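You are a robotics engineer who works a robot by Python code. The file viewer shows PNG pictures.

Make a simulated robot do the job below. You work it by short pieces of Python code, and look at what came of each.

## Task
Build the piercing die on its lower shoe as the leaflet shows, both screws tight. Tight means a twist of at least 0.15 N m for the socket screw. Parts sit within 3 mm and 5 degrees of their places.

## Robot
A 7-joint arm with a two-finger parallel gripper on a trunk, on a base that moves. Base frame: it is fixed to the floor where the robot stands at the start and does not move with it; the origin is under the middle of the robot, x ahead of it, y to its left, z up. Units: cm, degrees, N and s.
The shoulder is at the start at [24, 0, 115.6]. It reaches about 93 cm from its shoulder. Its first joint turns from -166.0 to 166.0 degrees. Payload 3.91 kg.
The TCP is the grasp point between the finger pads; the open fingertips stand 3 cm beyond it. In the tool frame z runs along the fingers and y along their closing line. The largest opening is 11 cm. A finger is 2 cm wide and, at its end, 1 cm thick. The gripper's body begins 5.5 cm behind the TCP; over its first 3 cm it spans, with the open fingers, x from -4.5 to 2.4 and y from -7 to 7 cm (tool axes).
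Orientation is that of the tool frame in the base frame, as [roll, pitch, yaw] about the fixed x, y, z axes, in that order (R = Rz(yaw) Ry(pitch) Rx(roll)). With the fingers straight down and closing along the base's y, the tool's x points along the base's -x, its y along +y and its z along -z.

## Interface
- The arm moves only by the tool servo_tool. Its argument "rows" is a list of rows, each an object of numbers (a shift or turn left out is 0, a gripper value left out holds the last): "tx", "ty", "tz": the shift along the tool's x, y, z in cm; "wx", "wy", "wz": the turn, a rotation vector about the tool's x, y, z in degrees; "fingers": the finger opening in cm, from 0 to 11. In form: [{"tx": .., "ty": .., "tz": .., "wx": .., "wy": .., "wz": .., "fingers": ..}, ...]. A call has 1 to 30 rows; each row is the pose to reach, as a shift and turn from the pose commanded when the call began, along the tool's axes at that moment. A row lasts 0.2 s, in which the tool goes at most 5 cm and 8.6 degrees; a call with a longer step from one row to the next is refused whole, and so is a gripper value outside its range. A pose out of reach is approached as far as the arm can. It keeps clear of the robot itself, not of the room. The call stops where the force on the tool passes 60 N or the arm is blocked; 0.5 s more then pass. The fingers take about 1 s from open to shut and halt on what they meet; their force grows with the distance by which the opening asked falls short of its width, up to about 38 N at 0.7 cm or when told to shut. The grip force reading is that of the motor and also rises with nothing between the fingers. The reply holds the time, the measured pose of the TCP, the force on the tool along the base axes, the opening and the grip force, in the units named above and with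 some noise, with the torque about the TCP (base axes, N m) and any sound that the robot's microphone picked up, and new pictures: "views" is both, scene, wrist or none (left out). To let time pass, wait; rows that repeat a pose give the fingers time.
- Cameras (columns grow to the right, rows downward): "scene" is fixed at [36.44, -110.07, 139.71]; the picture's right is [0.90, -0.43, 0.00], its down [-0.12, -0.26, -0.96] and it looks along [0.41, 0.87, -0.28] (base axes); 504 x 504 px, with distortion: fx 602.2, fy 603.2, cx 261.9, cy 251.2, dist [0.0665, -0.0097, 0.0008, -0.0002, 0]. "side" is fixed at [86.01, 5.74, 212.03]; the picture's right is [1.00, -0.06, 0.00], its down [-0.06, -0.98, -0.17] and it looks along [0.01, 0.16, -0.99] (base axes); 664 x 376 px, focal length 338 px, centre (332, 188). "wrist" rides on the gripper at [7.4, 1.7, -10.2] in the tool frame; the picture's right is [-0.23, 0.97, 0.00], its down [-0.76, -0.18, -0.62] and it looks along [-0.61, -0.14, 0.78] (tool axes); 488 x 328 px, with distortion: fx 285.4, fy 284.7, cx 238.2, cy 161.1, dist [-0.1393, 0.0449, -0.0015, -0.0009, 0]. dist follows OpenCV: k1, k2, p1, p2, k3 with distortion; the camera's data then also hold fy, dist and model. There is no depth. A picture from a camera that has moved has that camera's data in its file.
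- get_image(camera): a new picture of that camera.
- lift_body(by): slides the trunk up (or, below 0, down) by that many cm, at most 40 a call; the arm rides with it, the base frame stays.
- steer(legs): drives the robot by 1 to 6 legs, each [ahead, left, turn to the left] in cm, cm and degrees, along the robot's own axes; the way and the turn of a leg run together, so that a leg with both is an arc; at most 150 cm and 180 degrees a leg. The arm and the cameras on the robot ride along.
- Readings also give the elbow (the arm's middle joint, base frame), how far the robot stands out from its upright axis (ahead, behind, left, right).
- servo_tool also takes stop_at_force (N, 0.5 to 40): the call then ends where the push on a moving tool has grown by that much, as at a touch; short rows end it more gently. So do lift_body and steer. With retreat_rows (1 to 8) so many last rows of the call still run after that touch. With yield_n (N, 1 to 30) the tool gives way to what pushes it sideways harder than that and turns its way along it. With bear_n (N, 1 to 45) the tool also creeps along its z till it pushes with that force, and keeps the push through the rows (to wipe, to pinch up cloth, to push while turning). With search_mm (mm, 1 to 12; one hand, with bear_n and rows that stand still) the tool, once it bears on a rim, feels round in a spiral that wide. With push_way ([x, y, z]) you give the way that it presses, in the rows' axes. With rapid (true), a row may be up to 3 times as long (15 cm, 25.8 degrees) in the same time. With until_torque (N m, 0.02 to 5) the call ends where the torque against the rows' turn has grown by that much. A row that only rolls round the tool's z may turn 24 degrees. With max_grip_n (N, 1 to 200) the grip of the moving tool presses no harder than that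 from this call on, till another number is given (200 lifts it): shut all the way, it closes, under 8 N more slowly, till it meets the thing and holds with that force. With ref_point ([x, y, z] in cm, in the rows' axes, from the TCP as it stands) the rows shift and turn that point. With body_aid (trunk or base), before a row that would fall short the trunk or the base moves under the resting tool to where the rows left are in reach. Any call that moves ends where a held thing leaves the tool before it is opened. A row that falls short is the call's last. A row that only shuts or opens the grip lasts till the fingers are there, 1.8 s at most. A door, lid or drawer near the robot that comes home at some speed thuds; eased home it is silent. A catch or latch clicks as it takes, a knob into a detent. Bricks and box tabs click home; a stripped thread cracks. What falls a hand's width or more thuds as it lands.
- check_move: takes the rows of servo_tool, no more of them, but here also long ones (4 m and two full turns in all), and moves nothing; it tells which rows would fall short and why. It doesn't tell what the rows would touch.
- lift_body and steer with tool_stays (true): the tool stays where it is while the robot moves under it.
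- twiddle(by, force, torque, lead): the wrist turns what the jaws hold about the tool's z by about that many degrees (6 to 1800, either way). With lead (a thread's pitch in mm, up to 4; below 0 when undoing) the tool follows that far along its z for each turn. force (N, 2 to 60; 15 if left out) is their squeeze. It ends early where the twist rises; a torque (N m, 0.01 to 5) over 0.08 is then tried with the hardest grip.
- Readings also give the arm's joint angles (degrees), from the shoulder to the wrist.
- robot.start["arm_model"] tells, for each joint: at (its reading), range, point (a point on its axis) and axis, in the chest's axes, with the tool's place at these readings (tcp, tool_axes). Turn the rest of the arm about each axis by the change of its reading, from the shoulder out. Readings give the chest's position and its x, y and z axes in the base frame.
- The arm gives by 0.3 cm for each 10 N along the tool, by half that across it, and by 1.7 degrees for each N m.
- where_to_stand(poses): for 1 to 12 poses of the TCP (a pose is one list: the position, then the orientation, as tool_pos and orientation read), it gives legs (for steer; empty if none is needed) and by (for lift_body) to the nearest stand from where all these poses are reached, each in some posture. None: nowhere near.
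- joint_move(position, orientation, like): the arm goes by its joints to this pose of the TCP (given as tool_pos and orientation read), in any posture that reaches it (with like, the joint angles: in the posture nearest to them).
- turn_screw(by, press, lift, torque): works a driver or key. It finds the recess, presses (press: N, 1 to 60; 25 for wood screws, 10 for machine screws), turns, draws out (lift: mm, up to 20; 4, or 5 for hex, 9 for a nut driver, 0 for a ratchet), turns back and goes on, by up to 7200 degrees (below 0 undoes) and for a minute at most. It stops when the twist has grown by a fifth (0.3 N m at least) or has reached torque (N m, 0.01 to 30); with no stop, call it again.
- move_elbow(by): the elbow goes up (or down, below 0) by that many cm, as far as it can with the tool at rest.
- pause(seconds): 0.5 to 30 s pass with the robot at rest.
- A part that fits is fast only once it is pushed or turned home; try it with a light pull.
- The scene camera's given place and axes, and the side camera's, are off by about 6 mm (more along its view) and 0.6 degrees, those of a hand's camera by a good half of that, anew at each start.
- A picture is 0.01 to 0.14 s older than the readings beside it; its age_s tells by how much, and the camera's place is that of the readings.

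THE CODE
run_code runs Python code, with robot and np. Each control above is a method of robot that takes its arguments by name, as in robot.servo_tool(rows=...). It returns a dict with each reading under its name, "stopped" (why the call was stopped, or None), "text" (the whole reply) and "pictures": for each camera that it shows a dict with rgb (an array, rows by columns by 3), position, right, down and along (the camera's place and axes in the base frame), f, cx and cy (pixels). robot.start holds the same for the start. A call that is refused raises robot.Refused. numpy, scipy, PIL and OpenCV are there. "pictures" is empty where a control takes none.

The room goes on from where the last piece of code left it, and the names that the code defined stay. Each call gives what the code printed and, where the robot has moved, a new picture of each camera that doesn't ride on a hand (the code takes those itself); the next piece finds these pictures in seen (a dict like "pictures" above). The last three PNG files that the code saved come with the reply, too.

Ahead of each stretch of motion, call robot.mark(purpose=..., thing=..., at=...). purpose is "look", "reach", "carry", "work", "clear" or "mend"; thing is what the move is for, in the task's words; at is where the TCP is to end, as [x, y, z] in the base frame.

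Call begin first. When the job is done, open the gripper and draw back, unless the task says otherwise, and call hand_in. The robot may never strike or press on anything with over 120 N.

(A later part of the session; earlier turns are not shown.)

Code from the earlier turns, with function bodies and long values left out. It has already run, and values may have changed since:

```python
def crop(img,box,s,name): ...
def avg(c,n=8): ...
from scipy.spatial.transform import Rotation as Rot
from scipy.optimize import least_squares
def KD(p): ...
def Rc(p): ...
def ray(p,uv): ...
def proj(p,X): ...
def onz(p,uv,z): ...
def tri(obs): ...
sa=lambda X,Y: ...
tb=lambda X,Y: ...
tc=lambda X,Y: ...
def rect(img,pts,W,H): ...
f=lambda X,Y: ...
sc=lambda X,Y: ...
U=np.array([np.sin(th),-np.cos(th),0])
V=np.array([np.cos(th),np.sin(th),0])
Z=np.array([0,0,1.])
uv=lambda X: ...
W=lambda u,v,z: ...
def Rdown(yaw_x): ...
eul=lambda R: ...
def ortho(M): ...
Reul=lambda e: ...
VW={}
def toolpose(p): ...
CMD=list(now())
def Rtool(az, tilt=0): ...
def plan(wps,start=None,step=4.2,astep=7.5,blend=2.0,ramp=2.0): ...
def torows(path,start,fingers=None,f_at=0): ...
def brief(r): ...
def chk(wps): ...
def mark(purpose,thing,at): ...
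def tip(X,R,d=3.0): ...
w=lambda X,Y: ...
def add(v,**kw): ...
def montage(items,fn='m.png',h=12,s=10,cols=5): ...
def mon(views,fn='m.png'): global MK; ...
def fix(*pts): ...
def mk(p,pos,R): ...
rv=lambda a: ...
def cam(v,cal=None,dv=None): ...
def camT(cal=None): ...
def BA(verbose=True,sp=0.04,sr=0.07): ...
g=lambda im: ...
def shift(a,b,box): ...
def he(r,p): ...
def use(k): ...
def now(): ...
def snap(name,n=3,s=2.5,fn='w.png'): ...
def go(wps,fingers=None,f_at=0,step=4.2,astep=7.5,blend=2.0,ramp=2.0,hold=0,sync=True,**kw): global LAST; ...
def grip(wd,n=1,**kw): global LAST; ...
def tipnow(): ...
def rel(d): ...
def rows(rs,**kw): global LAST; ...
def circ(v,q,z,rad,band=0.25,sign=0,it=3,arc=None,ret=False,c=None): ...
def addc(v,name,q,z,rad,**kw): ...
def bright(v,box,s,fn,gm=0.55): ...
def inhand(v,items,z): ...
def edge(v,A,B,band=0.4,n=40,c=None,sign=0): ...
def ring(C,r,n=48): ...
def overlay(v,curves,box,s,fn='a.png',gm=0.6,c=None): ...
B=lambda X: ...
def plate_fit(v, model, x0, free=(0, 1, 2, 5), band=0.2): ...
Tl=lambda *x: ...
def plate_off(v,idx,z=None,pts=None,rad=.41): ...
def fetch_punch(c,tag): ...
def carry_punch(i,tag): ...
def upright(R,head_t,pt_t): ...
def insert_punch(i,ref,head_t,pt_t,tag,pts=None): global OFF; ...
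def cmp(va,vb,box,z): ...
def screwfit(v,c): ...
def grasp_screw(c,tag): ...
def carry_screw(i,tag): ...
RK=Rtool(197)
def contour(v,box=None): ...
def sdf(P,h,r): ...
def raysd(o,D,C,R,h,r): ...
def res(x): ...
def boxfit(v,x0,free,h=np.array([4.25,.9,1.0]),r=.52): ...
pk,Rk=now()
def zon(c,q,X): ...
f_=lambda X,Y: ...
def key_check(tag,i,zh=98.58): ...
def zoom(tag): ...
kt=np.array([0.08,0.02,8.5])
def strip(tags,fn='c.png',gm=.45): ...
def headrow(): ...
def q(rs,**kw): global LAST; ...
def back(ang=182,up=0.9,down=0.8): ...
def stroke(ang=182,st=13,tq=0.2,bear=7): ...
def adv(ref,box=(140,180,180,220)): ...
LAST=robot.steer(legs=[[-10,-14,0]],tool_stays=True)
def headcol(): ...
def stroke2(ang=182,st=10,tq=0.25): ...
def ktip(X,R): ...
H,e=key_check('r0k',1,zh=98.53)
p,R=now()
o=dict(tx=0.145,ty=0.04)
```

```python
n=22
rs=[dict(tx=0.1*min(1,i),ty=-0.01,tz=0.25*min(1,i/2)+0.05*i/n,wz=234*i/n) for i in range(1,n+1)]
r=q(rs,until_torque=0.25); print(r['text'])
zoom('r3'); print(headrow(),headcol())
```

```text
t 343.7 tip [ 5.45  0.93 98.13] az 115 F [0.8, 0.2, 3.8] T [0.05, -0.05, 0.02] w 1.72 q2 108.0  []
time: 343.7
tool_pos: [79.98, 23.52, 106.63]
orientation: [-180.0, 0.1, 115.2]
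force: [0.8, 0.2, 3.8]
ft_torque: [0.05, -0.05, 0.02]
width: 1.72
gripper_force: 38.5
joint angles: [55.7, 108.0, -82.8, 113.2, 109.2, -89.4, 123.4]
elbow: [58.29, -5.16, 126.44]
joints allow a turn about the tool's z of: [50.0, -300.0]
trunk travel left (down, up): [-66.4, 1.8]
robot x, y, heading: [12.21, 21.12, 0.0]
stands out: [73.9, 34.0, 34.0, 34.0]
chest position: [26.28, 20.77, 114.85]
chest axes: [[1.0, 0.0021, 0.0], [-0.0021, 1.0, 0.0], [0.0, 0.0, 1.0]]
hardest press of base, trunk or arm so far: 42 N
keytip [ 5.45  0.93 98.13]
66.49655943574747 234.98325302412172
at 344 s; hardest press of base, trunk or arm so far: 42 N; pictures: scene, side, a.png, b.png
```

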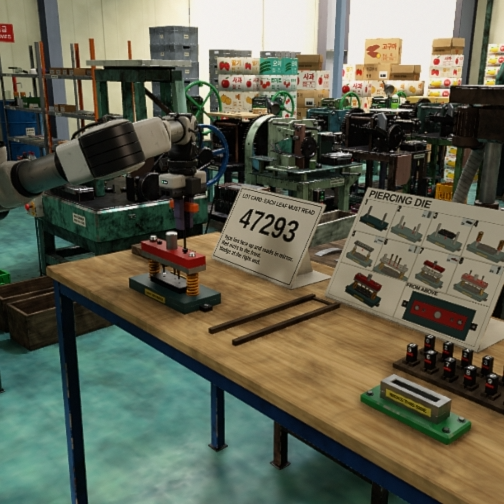

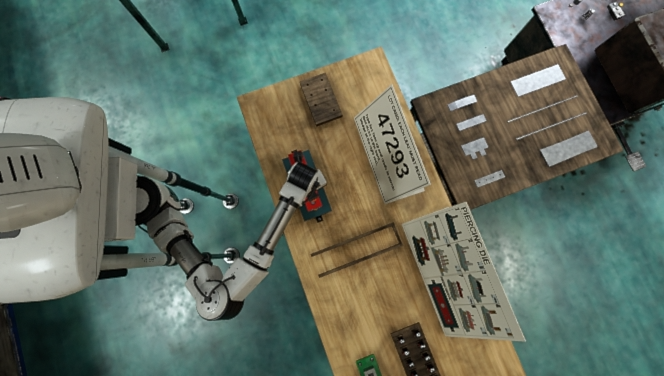

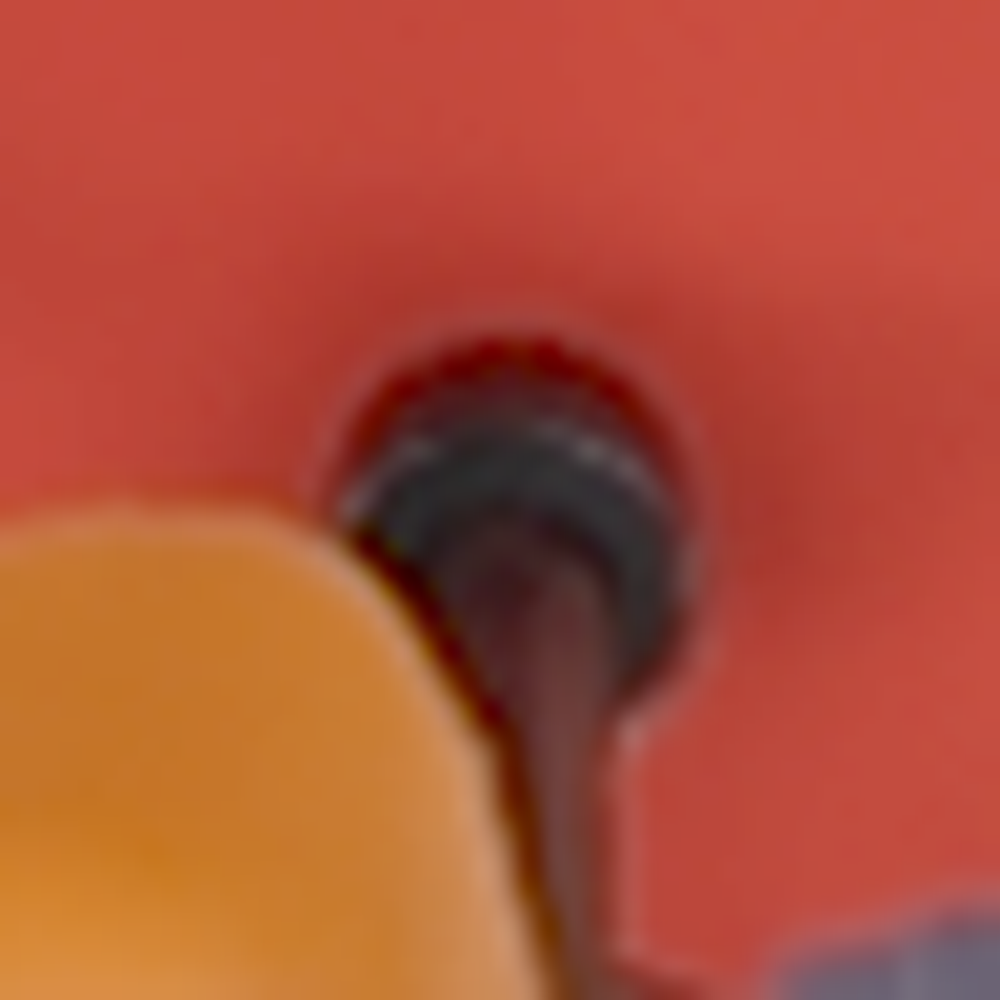

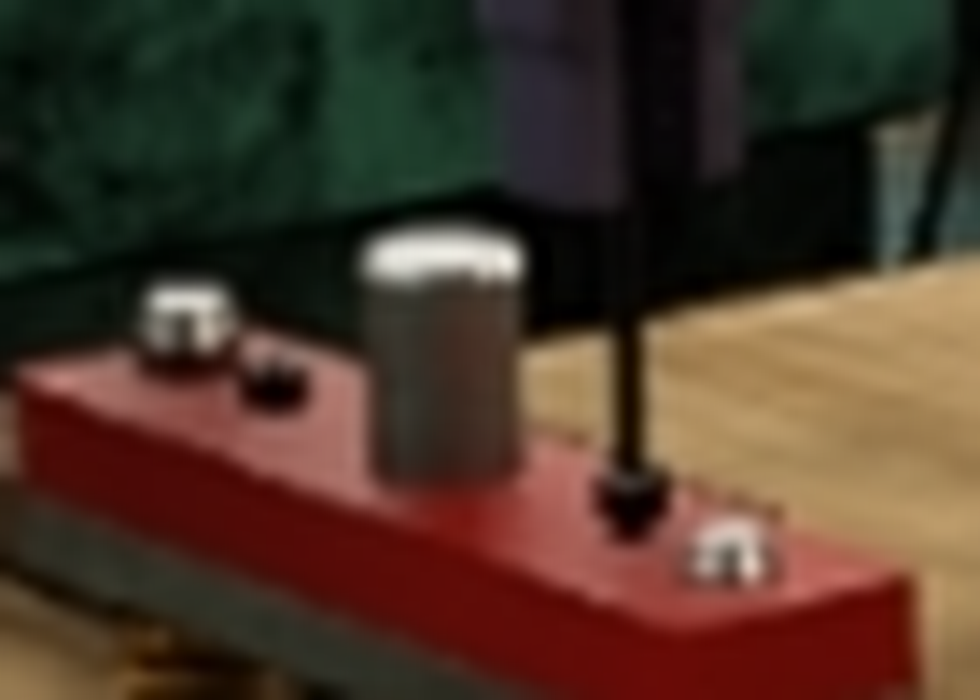

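```python
for k in range(3):
    fz=LAST['force'][2]
    h=back(ang=242,up=0.8,down=0.8+(0.1 if fz<2.5 else 0.06))
    if h<65.5: print('not engaged'); break
    r=stroke2(ang=242,st=11)
    if r['stopped']: break
print(LAST['text']); zoom('r4')
```

```text
t 347.0 tip [ 5.45  1.02 98.09] az 357 F [1.6, 0.9, 4.9] T [0.05, -0.12, 0.02] w 1.72 q2 99.0  []
   headrow 66.76
 t 351.9 tip [ 5.36  1.   98.12] az 115 F [1.3, -0.9, 3.6] T [-0.07, -0.12, 0.02] w 1.72 q2 108.4  []
   headrow 66.56
 t 355.4 tip [ 5.44  1.01 98.12] az 357 F [1.5, 0.3, 3.2] T [0.06, -0.05, 0.02] w 1.72 q2 98.8  []
   headrow 67.47
 t 360.3 tip [ 5.44  0.97 98.05] az 115 F [1.0, 0.3, 3.3] T [0.03, -0.01, 0.01] w 1.72 q2 108.2  []
   headrow 66.69
 t 363.8 tip [ 5.51  1.04 98.05] az 357 F [0.8, 1.6, 5.3] T [0.15, -0.06, -0.01] w 1.72 q2 98.8  []
   headrow 67.08
 t 368.9 tip [ 5.36  1.01 97.93] az 115 F [0.8, 0.6, 2.4] T [0.07, -0.04, -0.01] w 1.72 q2 108.6  []
   headrow 66.78
time: 368.9
tool_pos: [79.95, 23.61, 106.43]
orientation: [179.5, 0.2, 115.1]
force: [0.8, 0.6, 2.4]
ft_torque: [0.07, -0.04, -0.01]
width: 1.72
gripper_force: 38.2
joint angles: [56.1, 108.6, -83.5, 113.9, 109.2, -87.9, 123.6]
elbow: [58.21, -5.27, 126.96]
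joints allow a turn about the tool's z of: [50.0, -300.0]
trunk travel left (down, up): [-66.4, 1.8]
robot x, y, heading: [12.21, 21.12, 0.0]
stands out: [73.7, 34.0, 34.0, 34.0]
chest position: [26.26, 20.79, 114.93]
chest axes: [[1.0, 0.0022, 0.0002], [-0.0022, 1.0, -0.0001], [-0.0002, 0.0001, 1.0]]
hardest press of base, trunk or arm so far: 42 N
keytip [ 5.36  1.01 97.93]
at 369 s; hardest press of base, trunk or arm so far: 42 N; pictures: scene, side, a.png, b.png
```

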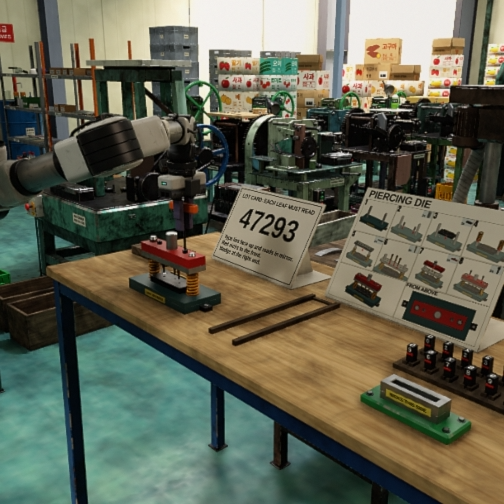

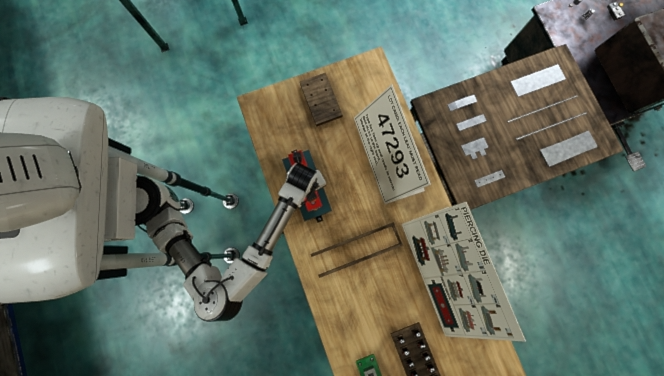

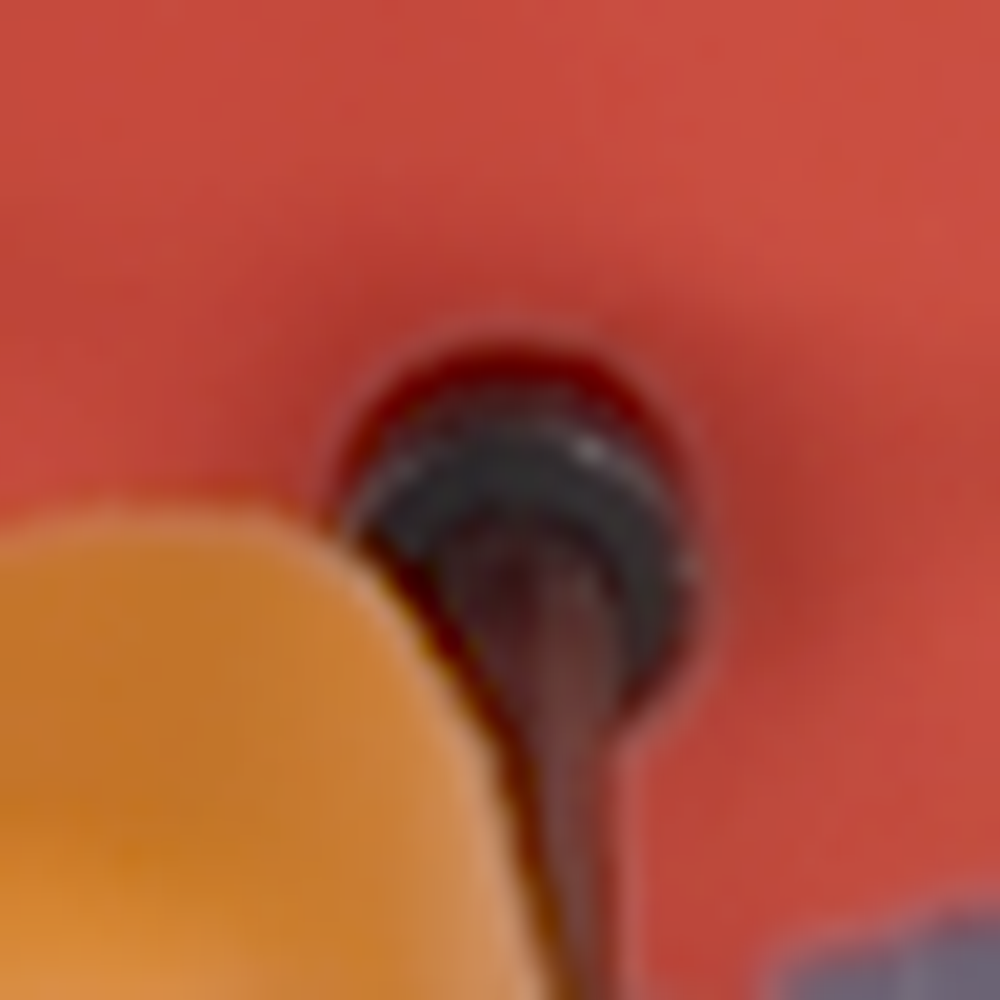

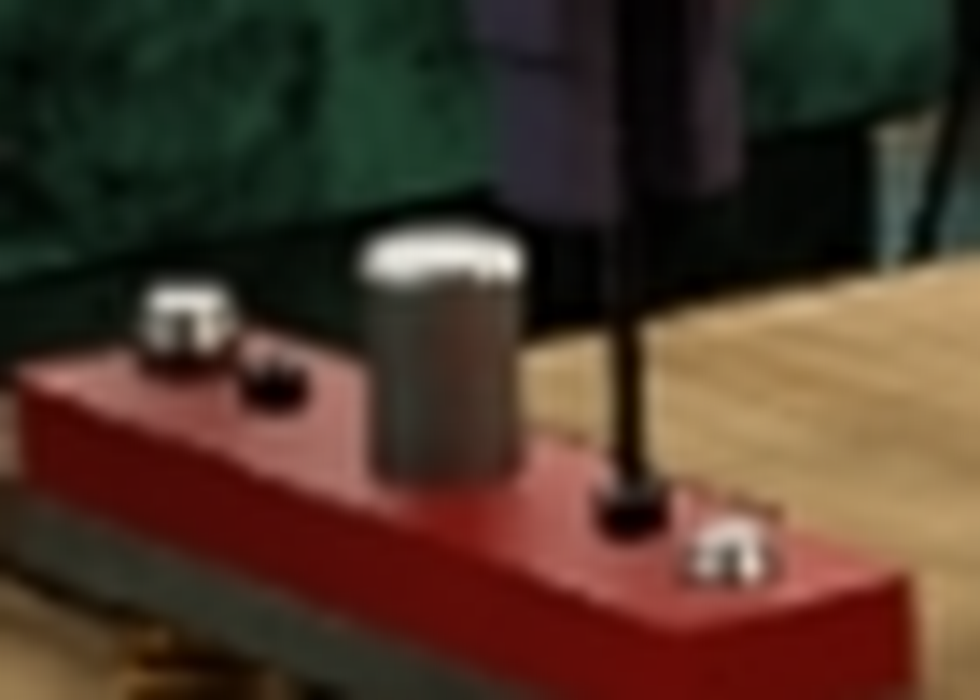

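```python
for k in range(3):
    fz=LAST['force'][2]
    h=back(ang=242,up=0.8,down=0.8+(0.08 if fz<2.5 else 0.05))
    if h<65.5: print('not engaged'); break
    r=stroke2(ang=242,st=8.1,tq=0.2)
    if r['stopped']: break
print(LAST['text']); zoom('r5')
```

```text
t 372.3 tip [ 5.36  0.98 98.06] az 357 F [-0.1, 0.7, 3.2] T [0.02, 0.03, -0.05] w 1.72 q2 99.5  []
   headrow 67.36
 t 378.6 tip [ 5.33  0.99 97.83] az 115 F [0.1, 0.0, 4.5] T [0.04, 0.02, 0.02] w 1.72 q2 108.9  []
   headrow 67.02
 t 381.9 tip [ 5.43  1.07 97.83] az 357 F [1.3, 0.8, 2.7] T [0.09, -0.08, 0.02] w 1.72 q2 99.9  []
   headrow 67.40
 t 388.5 tip [ 5.4   0.89 97.74] az 115 F [-0.6, 1.7, -0.4] T [0.14, 0.06, 0.01] w 1.72 q2 109.0  []
   headrow 67.07
 t 391.8 tip [ 5.53  1.   97.74] az 357 F [0.5, 2.0, 3.9] T [0.15, -0.14, 0.02] w 1.72 q2 96.7  []
   headrow 67.22
 t 393.1 tip [ 5.55  0.97 97.74] az 336 F [0.5, -0.1, 1.1] T [-0.01, -0.02, -0.02] w 1.72 q2 97.9 stopped in row 5: the torque grew by the amount asked; the commanded pose is now the measured one []
   headrow 67.22
time: 393.1
tool_pos: [79.95, 23.5, 106.24]
orientation: [-179.6, 0.0, -24.1]
force: [0.5, -0.1, 1.1]
ft_torque: [-0.01, -0.02, -0.02]
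width: 1.72
gripper_force: 38.9
joint angles: [54.2, 97.9, -77.0, 113.6, 102.5, -98.2, -94.5]
elbow: [59.79, -6.21, 120.47]
joints allow a turn about the tool's z of: [270.0, -80.0]
trunk travel left (down, up): [-66.4, 1.9]
robot x, y, heading: [12.21, 21.12, 0.0]
stands out: [76.3, 34.0, 34.0, 34.0]
chest position: [26.21, 20.78, 114.84]
chest axes: [[1.0, 0.0021, 0.0001], [-0.0021, 1.0, 0.0], [-0.0001, 0.0, 1.0]]
hardest press of base, trunk or arm so far: 42 N
stopped in row 5: the torque grew by the amount asked; the commanded pose is now the measured one
keytip [ 5.55  0.97 97.74]
at 393 s; hardest press of base, trunk or arm so far: 42 N; pictures: scene, side, a.png, b.png
```

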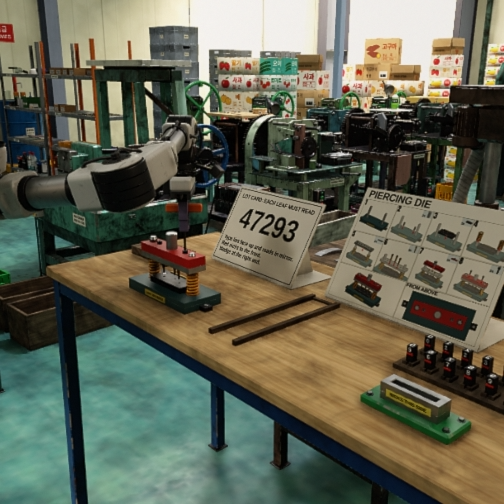

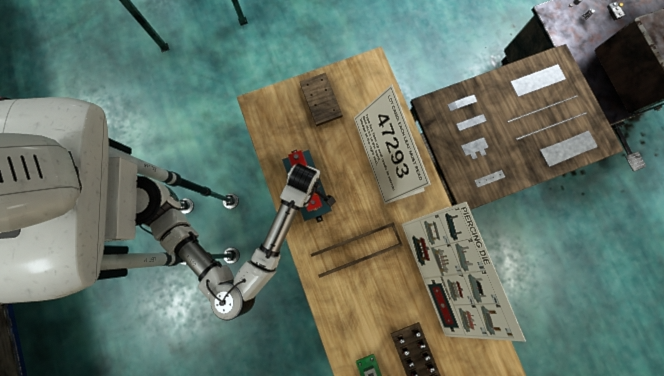

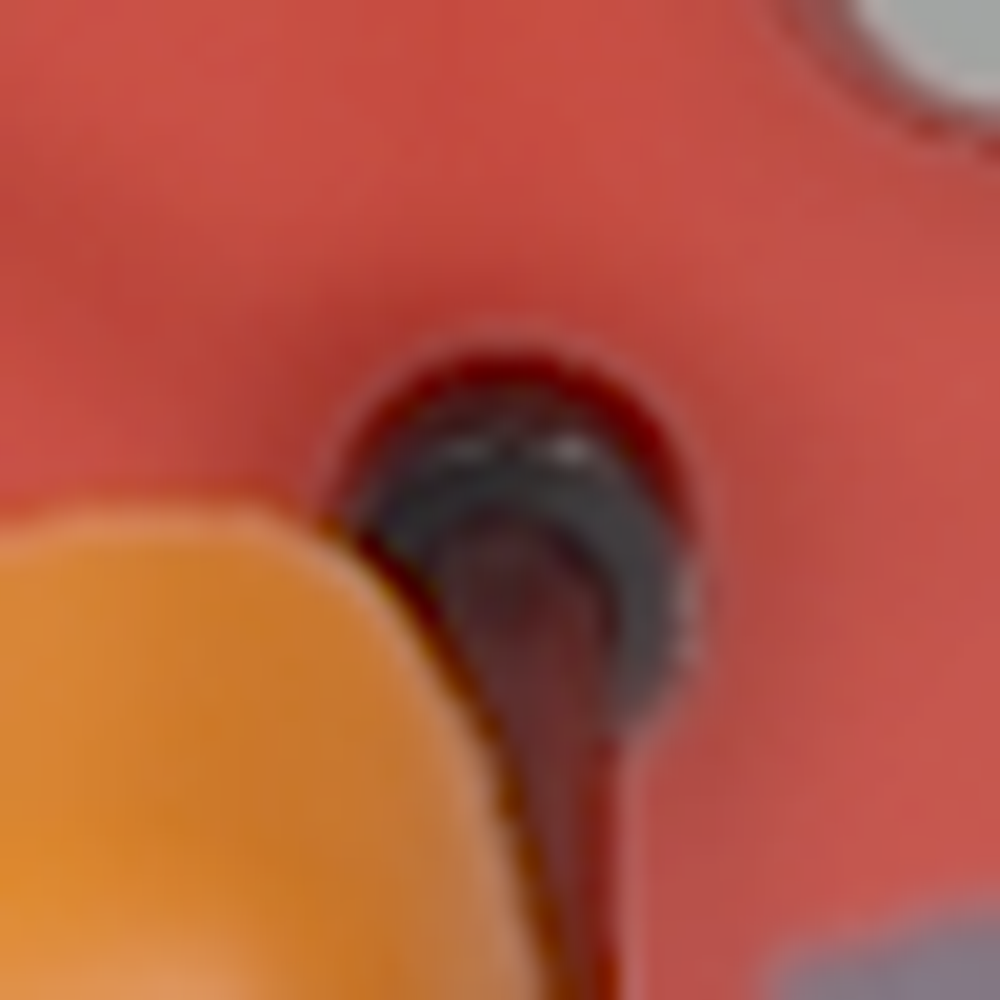

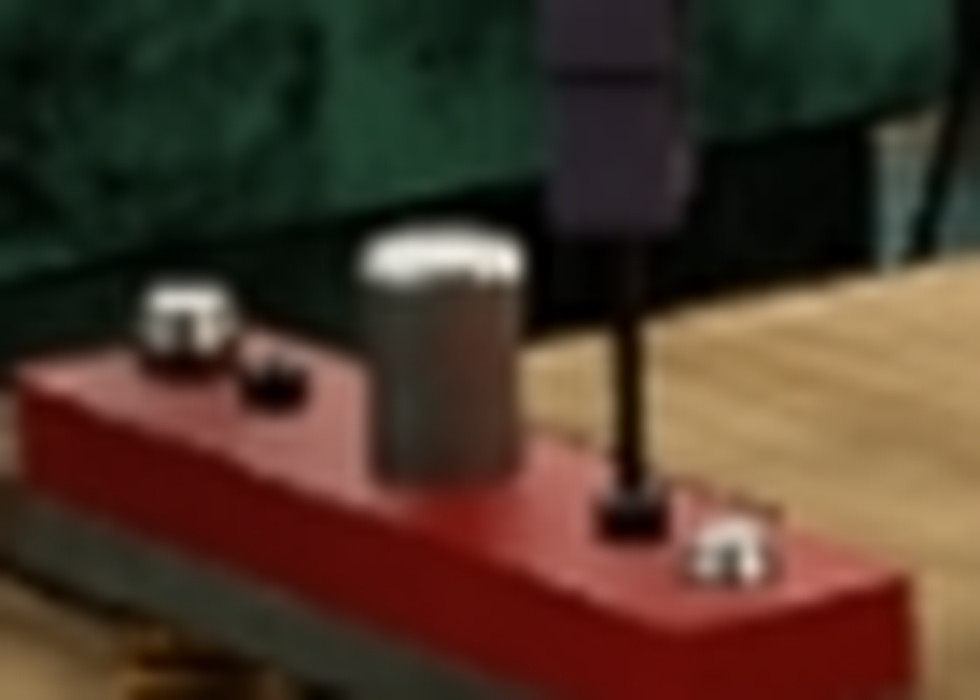

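```python
r=q([dict(wz=float(a)) for a in np.arange(1,21)*1.2],until_torque=0.25); print(r['orientation'])
if r['stopped']:
    r=q([dict(wz=float(a)) for a in (0.7,1.4,1.4,1.4)]); print(r['orientation']); print(r['text'])
snap('r6')
```

```text
t 394.7 tip [ 5.57  0.97 97.74] az 331 F [0.5, 0.4, 0.4] T [0.01, 0.0, 0.04] w 1.72 q2 98.7 stopped in row 7: the torque grew by the amount asked; the commanded pose is now the measured one []
[-179.9, -0.1, -29.1]
 t 395.6 tip [ 5.55  0.97 97.74] az 330 F [0.7, 0.9, -1.1] T [-0.11, -0.07, 0.34] w 1.72 q2 98.9  []
[-179.9, -0.1, -30.3]
time: 395.6
tool_pos: [79.96, 23.55, 106.24]
orientation: [-179.9, -0.1, -30.3]
force: [0.7, 0.9, -1.1]
mean force: [0.67, 0.37, -0.11]
ft_torque: [-0.11, -0.07, 0.34]
width: 1.72
gripper_force: 38.0
joint angles: [54.2, 98.9, -77.5, 113.5, 103.1, -97.7, -88.4]
elbow: [59.96, -5.95, 121.09]
joints allow a turn about the tool's z of: [270.0, -80.0]
trunk travel left (down, up): [-66.3, 2.0]
robot x, y, heading: [12.21, 21.12, 0.0]
stands out: [75.7, 34.0, 34.0, 34.0]
chest position: [26.29, 20.73, 114.77]
chest axes: [[1.0, 0.0022, 0.0], [-0.0022, 1.0, 0.0], [0.0, 0.0, 1.0]]
hardest press of base, trunk or arm so far: 42 N
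at 396 s; hardest press of base, trunk or arm so far: 42 N; pictures: scene, side, w.png
```

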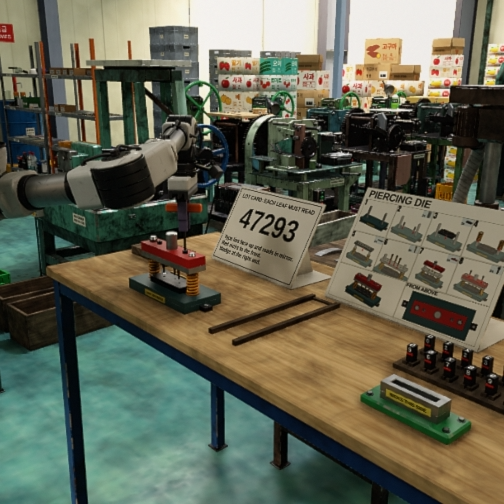

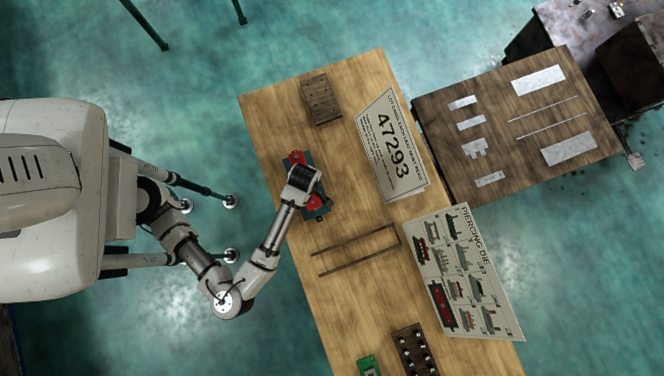

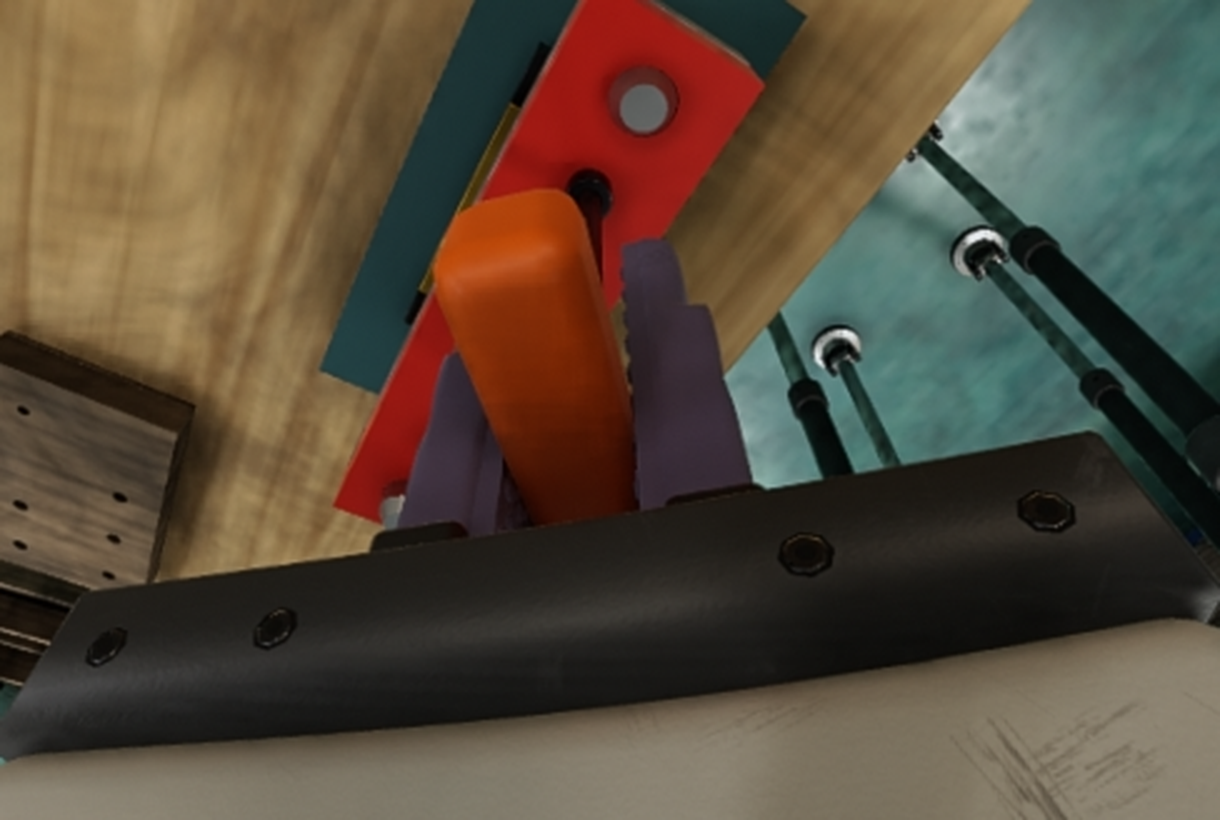

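```python
CMD[:]=now(); p,R=now(); T0=p+R@kt
HK=W(-24.04,21.13,87.46); print(uv(pk+Rk@kt), np.degrees(Rot.from_matrix(RK.T@Rk).as_rotvec()))
wps=[ktip(T0*[1,1,0]+102.5*Z+1.0*V,Rtool(320)),ktip(W(-8,11,101.5),Rtool(265)),ktip(HK+4*Z,RK),ktip(HK+0.6*Z,RK)]
chk(wps+[(np.array(pk),RK),(np.array(pk)+12*Z,RK)])
s=avg('scene',10); crop(s['rgb'],(320,180,504,360),6,'a.png')
s2=avg('side',10); im=np.ascontiguousarray(np.rot90(s2['rgb'][195:350,395:535],1)); crop(im,(0,0,155,140),7,'b.png')
```

```text
[-24.12  21.13  85.41] [-0.1 -0.3 -0.2]
every row is in reach
at 396 s; hardest press of base, trunk or arm so far: 42 N; pictures: scene, side, a.png, b.png
```

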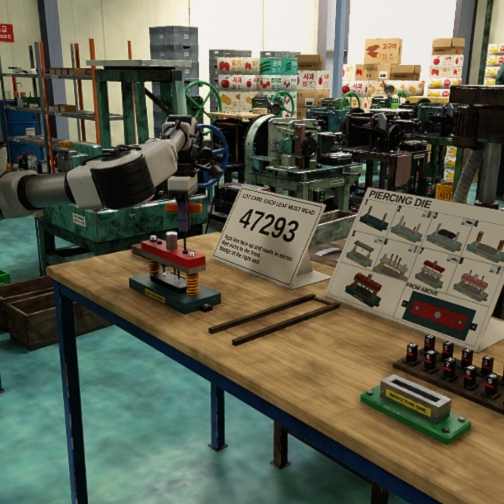

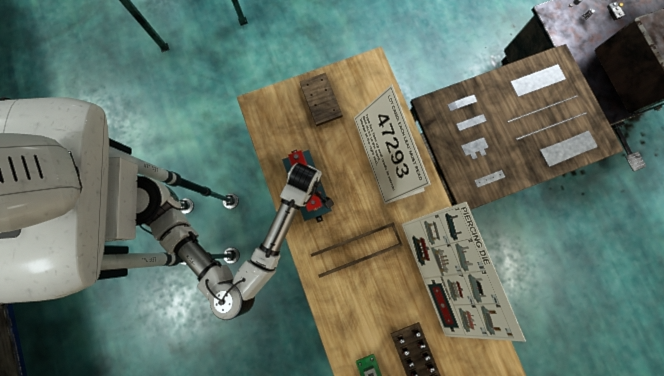

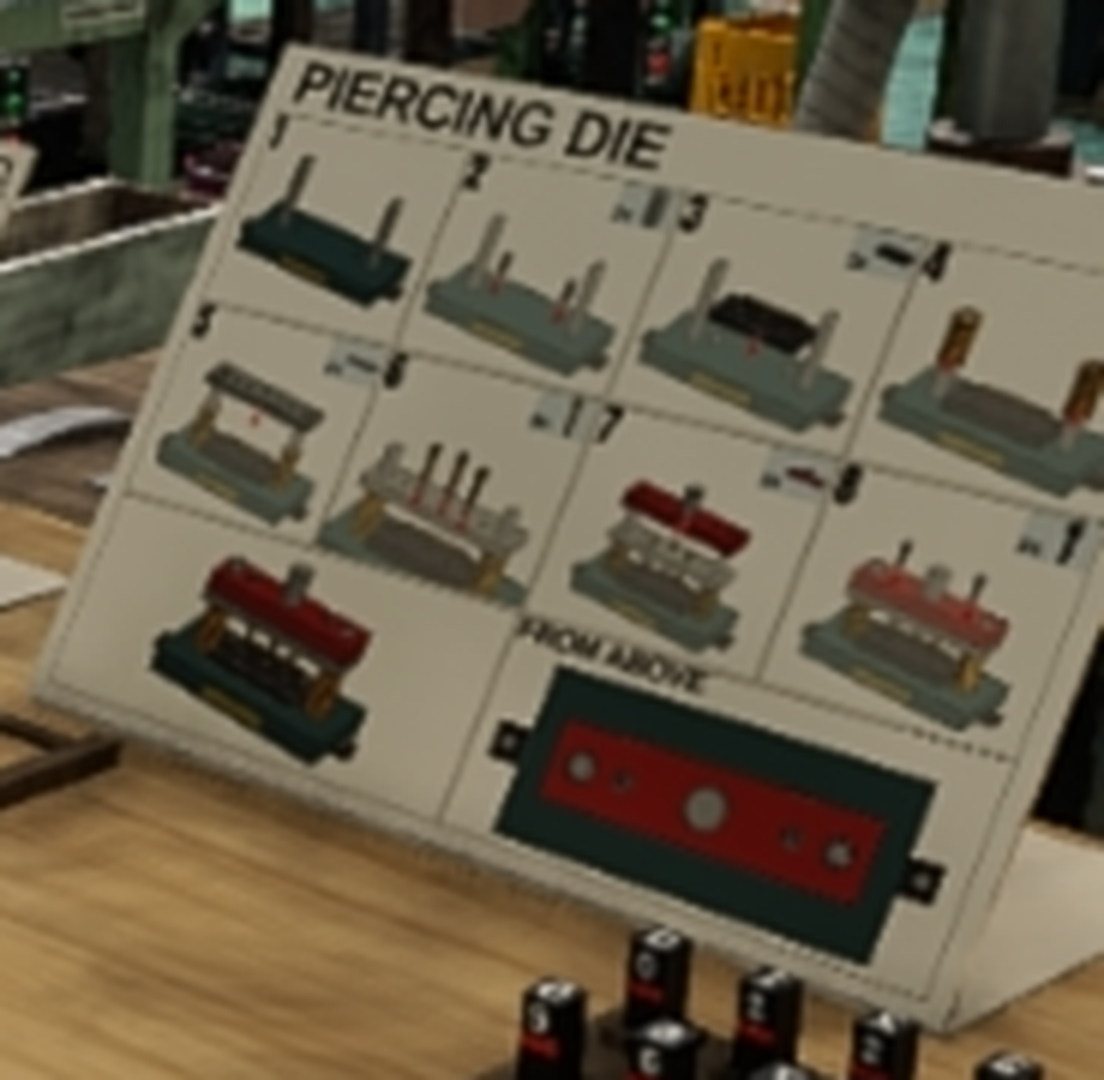

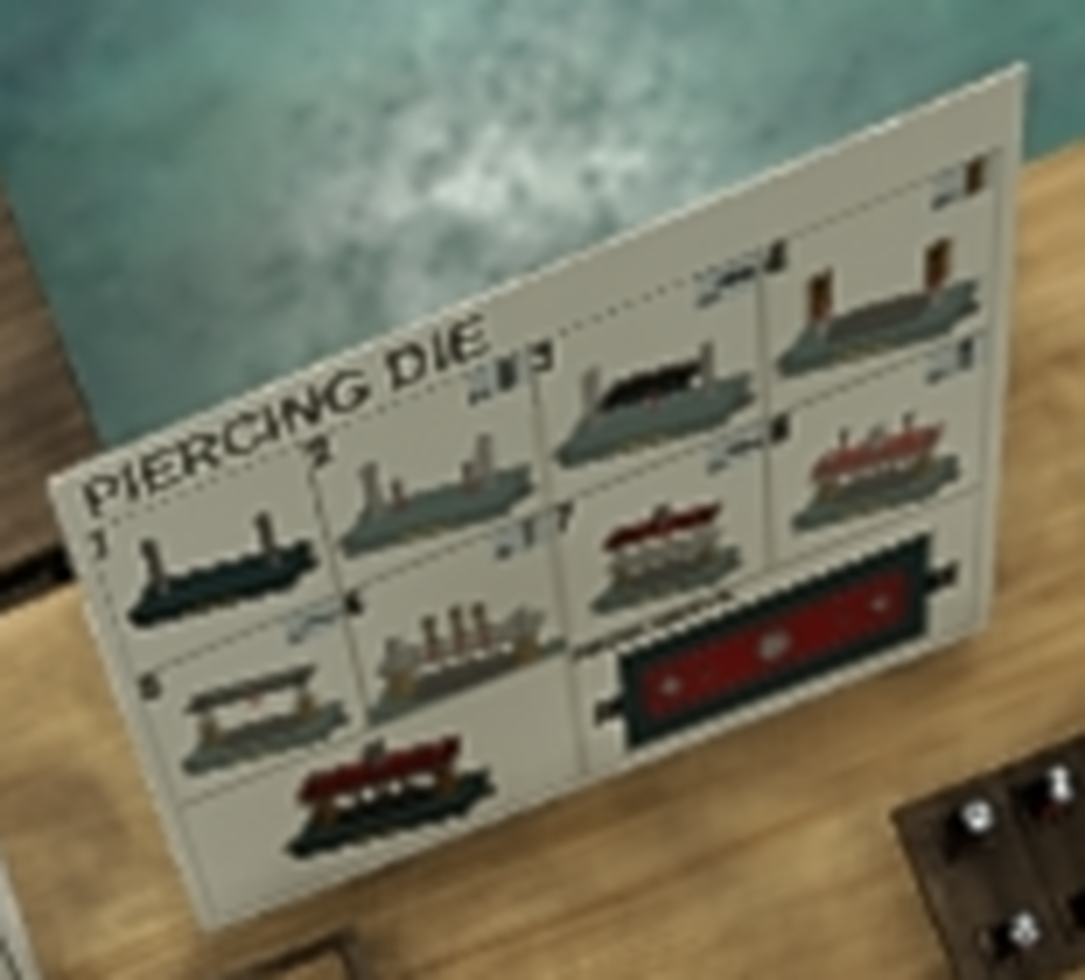

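```python
p,R=now()
Ra=R@Rot.from_euler('z',-1.5,degrees=True).as_matrix()
pre=[(p,Ra),(p+0.4*Z,Ra),(p+1.2*Z,Ra)]
wps=[ktip(T0*[1,1,0]+103*Z+1.0*V,Rtool(320)),ktip(W(-8,11,102),Rtool(265)),ktip(HK+4*Z,RK),ktip(HK+0.6*Z,RK)]
path=pre+plan(wps,pre[-1],step=3.5,astep=8,blend=2.5,ramp=2)
print(len(path)); print(np.array([uv(a+b@kt) for a,b in path]))
assert len(path)<=30
mark('carry','hex key back to its holder',pk)
r=q(torows(path,(p,R))); print(r['text'])
zoom('k0'); snap('k0w')
```

```text
23
[[  5.55   0.97  97.74]
 [  5.55   0.97  98.14]
 [  5.55   0.97  98.94]
 [  5.55   1.22  99.93]
 [  5.51   1.68 101.72]
 [  4.43   2.71 102.89]
 [  2.52   4.   102.78]
 [  0.62   5.26 102.64]
 [ -1.31   6.55 102.49]
 [ -3.21   7.81 102.35]
 [ -5.15   9.1  102.21]
 [ -7.09  10.39 102.05]
 [ -8.94  11.59 101.37]
 [-10.79  12.76 100.16]
 [-12.64  13.92  98.95]
 [-14.49  15.09  97.73]
 [-16.3   16.23  96.54]
 [-18.15  17.4   95.33]
 [-20.    18.57  94.11]
 [-21.85  19.74  92.9 ]
 [-23.67  20.89  91.36]
 [-24.03  21.13  89.15]
 [-24.04  21.13  88.06]]
 t 400.6 tip [-23.95  21.1   88.24] az 197 F [0.8, -0.4, -0.2] T [0.01, -0.06, 0.05] w 1.72 q2 101.0  []
time: 400.6
tool_pos: [90.57, 57.61, 96.74]
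orientation: [179.7, 0.1, -162.9]
force: [0.8, -0.4, -0.2]
ft_torque: [0.01, -0.06, 0.05]
width: 1.72
gripper_force: 38.0
joint angles: [-4.7, 101.0, -104.9, 60.7, 107.1, -82.2, 46.0]
elbow: [71.03, 26.98, 120.68]
joints allow a turn about the tool's z of: [130.0, -220.0]
trunk travel left (down, up): [-66.3, 2.0]
robot x, y, heading: [12.21, 21.12, 0.0]
stands out: [83.3, 34.0, 42.9, 34.0]
chest position: [26.28, 20.74, 114.76]
chest axes: [[1.0, 0.0022, 0.0], [-0.0022, 1.0, 0.0], [0.0, 0.0, 1.0]]
hardest press of base, trunk or arm so far: 42 N
keytip [-23.95  21.1   88.24]
at 401 s; hardest press of base, trunk or arm so far: 42 N; pictures: scene, side, a.png, b.png, w.png
```

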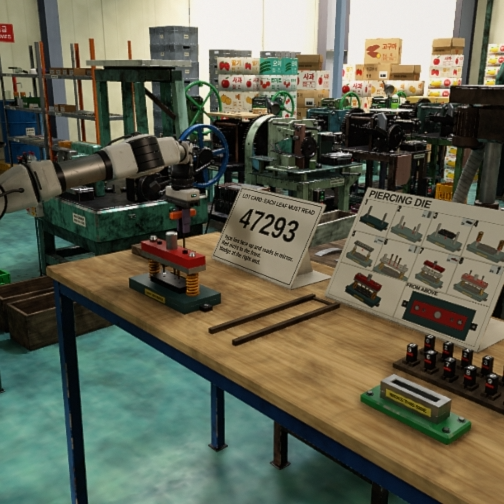

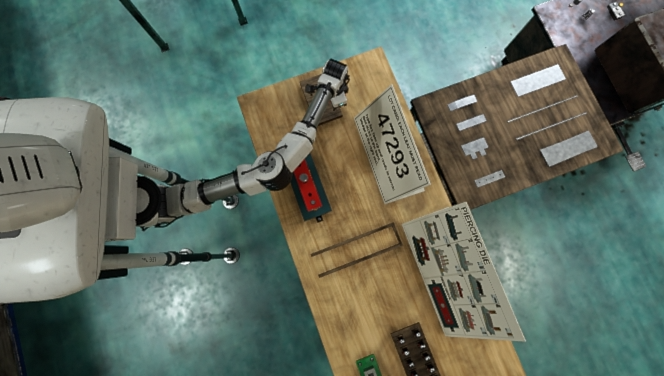

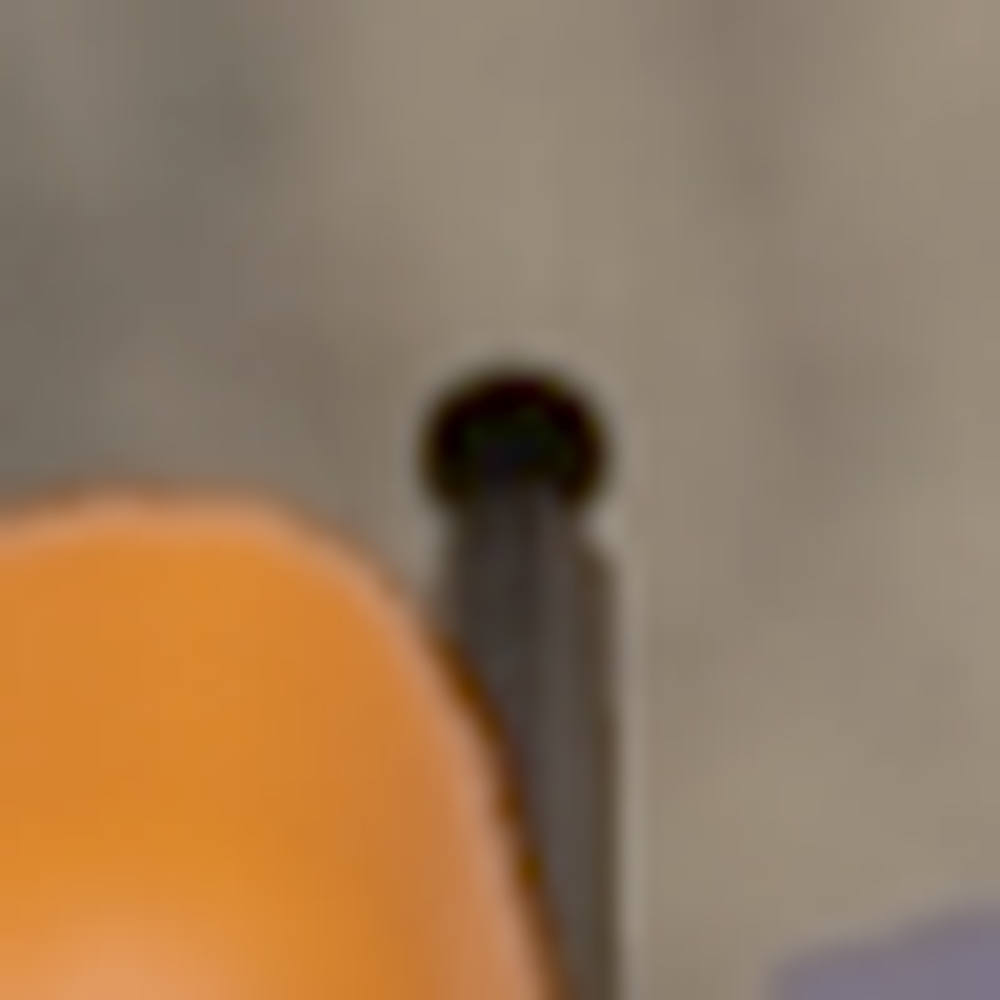

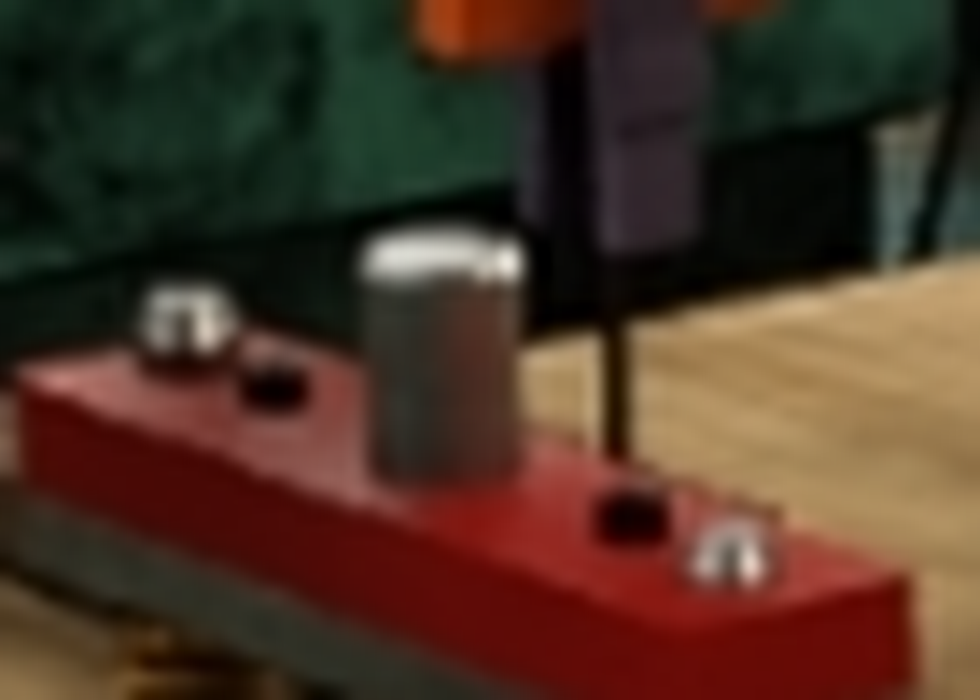

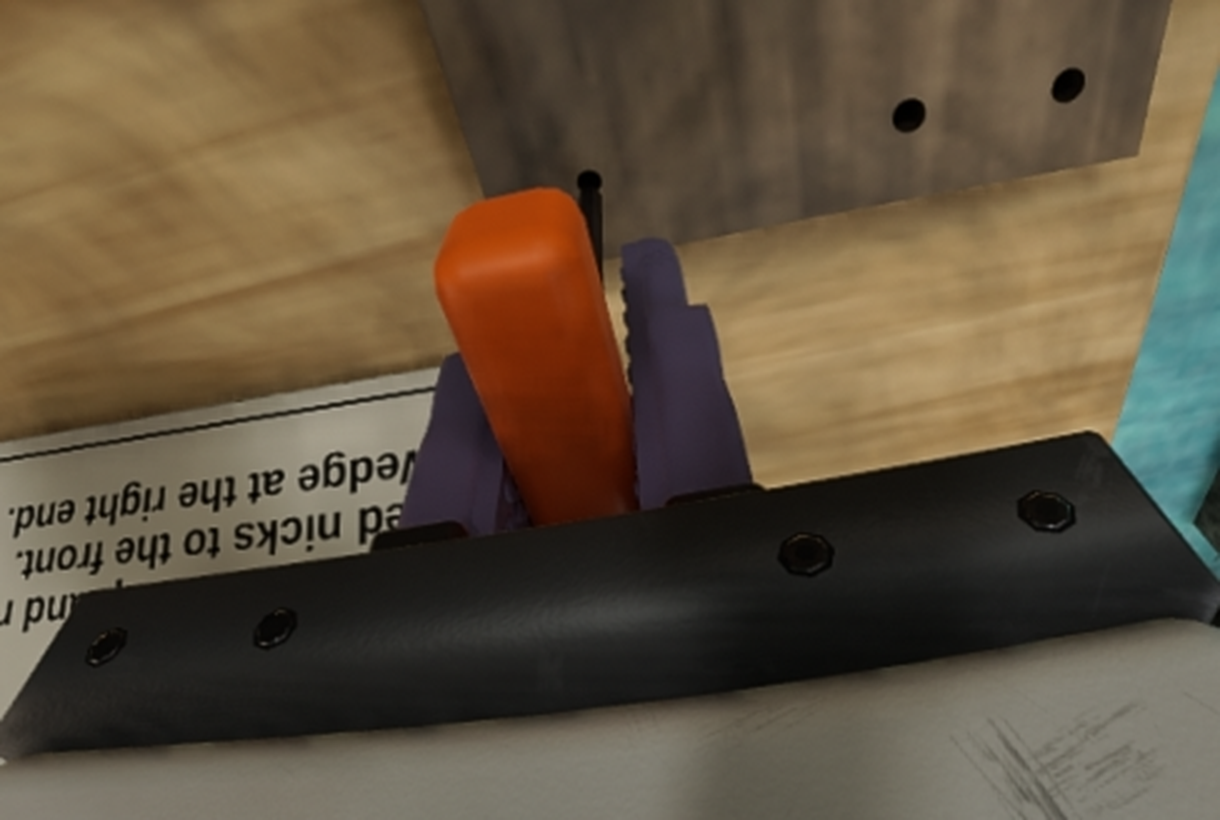

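```python
tag='k0w'; c=cam(tag); p,R=now()
Hs=[HK,W(-33.05,21.17,87.46),W(-37.54,21.19,87.46)]
px=[np.array([235.15,72.1])]
for X,g in zip(Hs[1:],[w(909,115),w(1068,85)]):
    o=circ(tag,g,87.46,.42,band=.2,it=4); print(o); px.append(o[0])
# centroid check
im=VW[tag]['rgb'].astype(float).mean(2)
for g in [w(909,115),w(1068,85)]:
    x0,y0=int(g[0]),int(g[1]); sub=im[y0-10:y0+11,x0-10:x0+11]; bg=np.median(sub[[0,-1]]); m=np.clip((0.75*bg-sub)/(0.4*bg),0,1); yy,xx=np.mgrid[-10:11,-10:11]; print((m*xx).sum()/m.sum()+x0,(m*yy).sum()/m.sum()+y0)
s=least_squares(lambda d:np.r_[(proj(c,[h+d for h in Hs])-np.array(px)).ravel()/.3,d/.25],np.zeros(3)); d=s.x
print('off',d@U,d@V,d[2],s.fun[:6]*.3); e=R.T@(HK+d-p)-kt; print('hole - tip (tool)',e)
for gap in (0.5,0.65,0.8,0.95):
    X=onz(c,px[0],(p+R@kt)[2]-gap); print(gap,R.T@(X-p)-kt)
```

```text
(array([363.16,  45.86]), array([87.81, 66.29, 87.46]), np.float64(0.9335191714114891), np.float64(1.0))
(array([426.83,  33.8 ]), array([86.48, 70.6 , 87.46]), np.float64(0.9332463623995414), np.float64(1.0))
363.03268703127856 45.799908542162065
426.92298576465595 33.647971500051206
off 0.07057793394231475 -0.07619561371768083 0.051328117879829 [-0.01 -0.    0.07 -0.11 -0.05  0.11]
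hole - tip (tool) [0.05 0.02 0.73]
0.5 [0.14 0.04 0.5 ]
0.65 [0.08 0.03 0.65]
0.8 [0.03 0.01 0.8 ]
0.95 [-0.03 -0.    0.95]
at 401 s; hardest press of base, trunk or arm so far: 42 N; pictures: none, as the robot has not moved
```

```python
mark('carry','hex key back to its holder',pk)
o=dict(tx=0.05,ty=0.02)
r=q([dict(o,tz=float(z)) for z in (0.25,0.5,0.72,0.95,1.3,1.75,2.2,2.55,2.75,2.9)],stop_at_force=4)
zoom('k1'); snap('k1w')
```

```text
t 402.0 tip [-23.97  21.21  87.64] az 197 F [-0.2, -0.7, 1.0] T [-0.01, 0.0, -0.01] w 1.72 q2 100.4 stopped in row 5: the force on the tool changed by as much as was asked; the commanded pose now lies on the row's line, as far along as the tool got []
keytip [-23.97  21.21  87.64]
at 402 s; hardest press of base, trunk or arm so far: 42 N; pictures: scene, side, a.png, b.png, w.png
```

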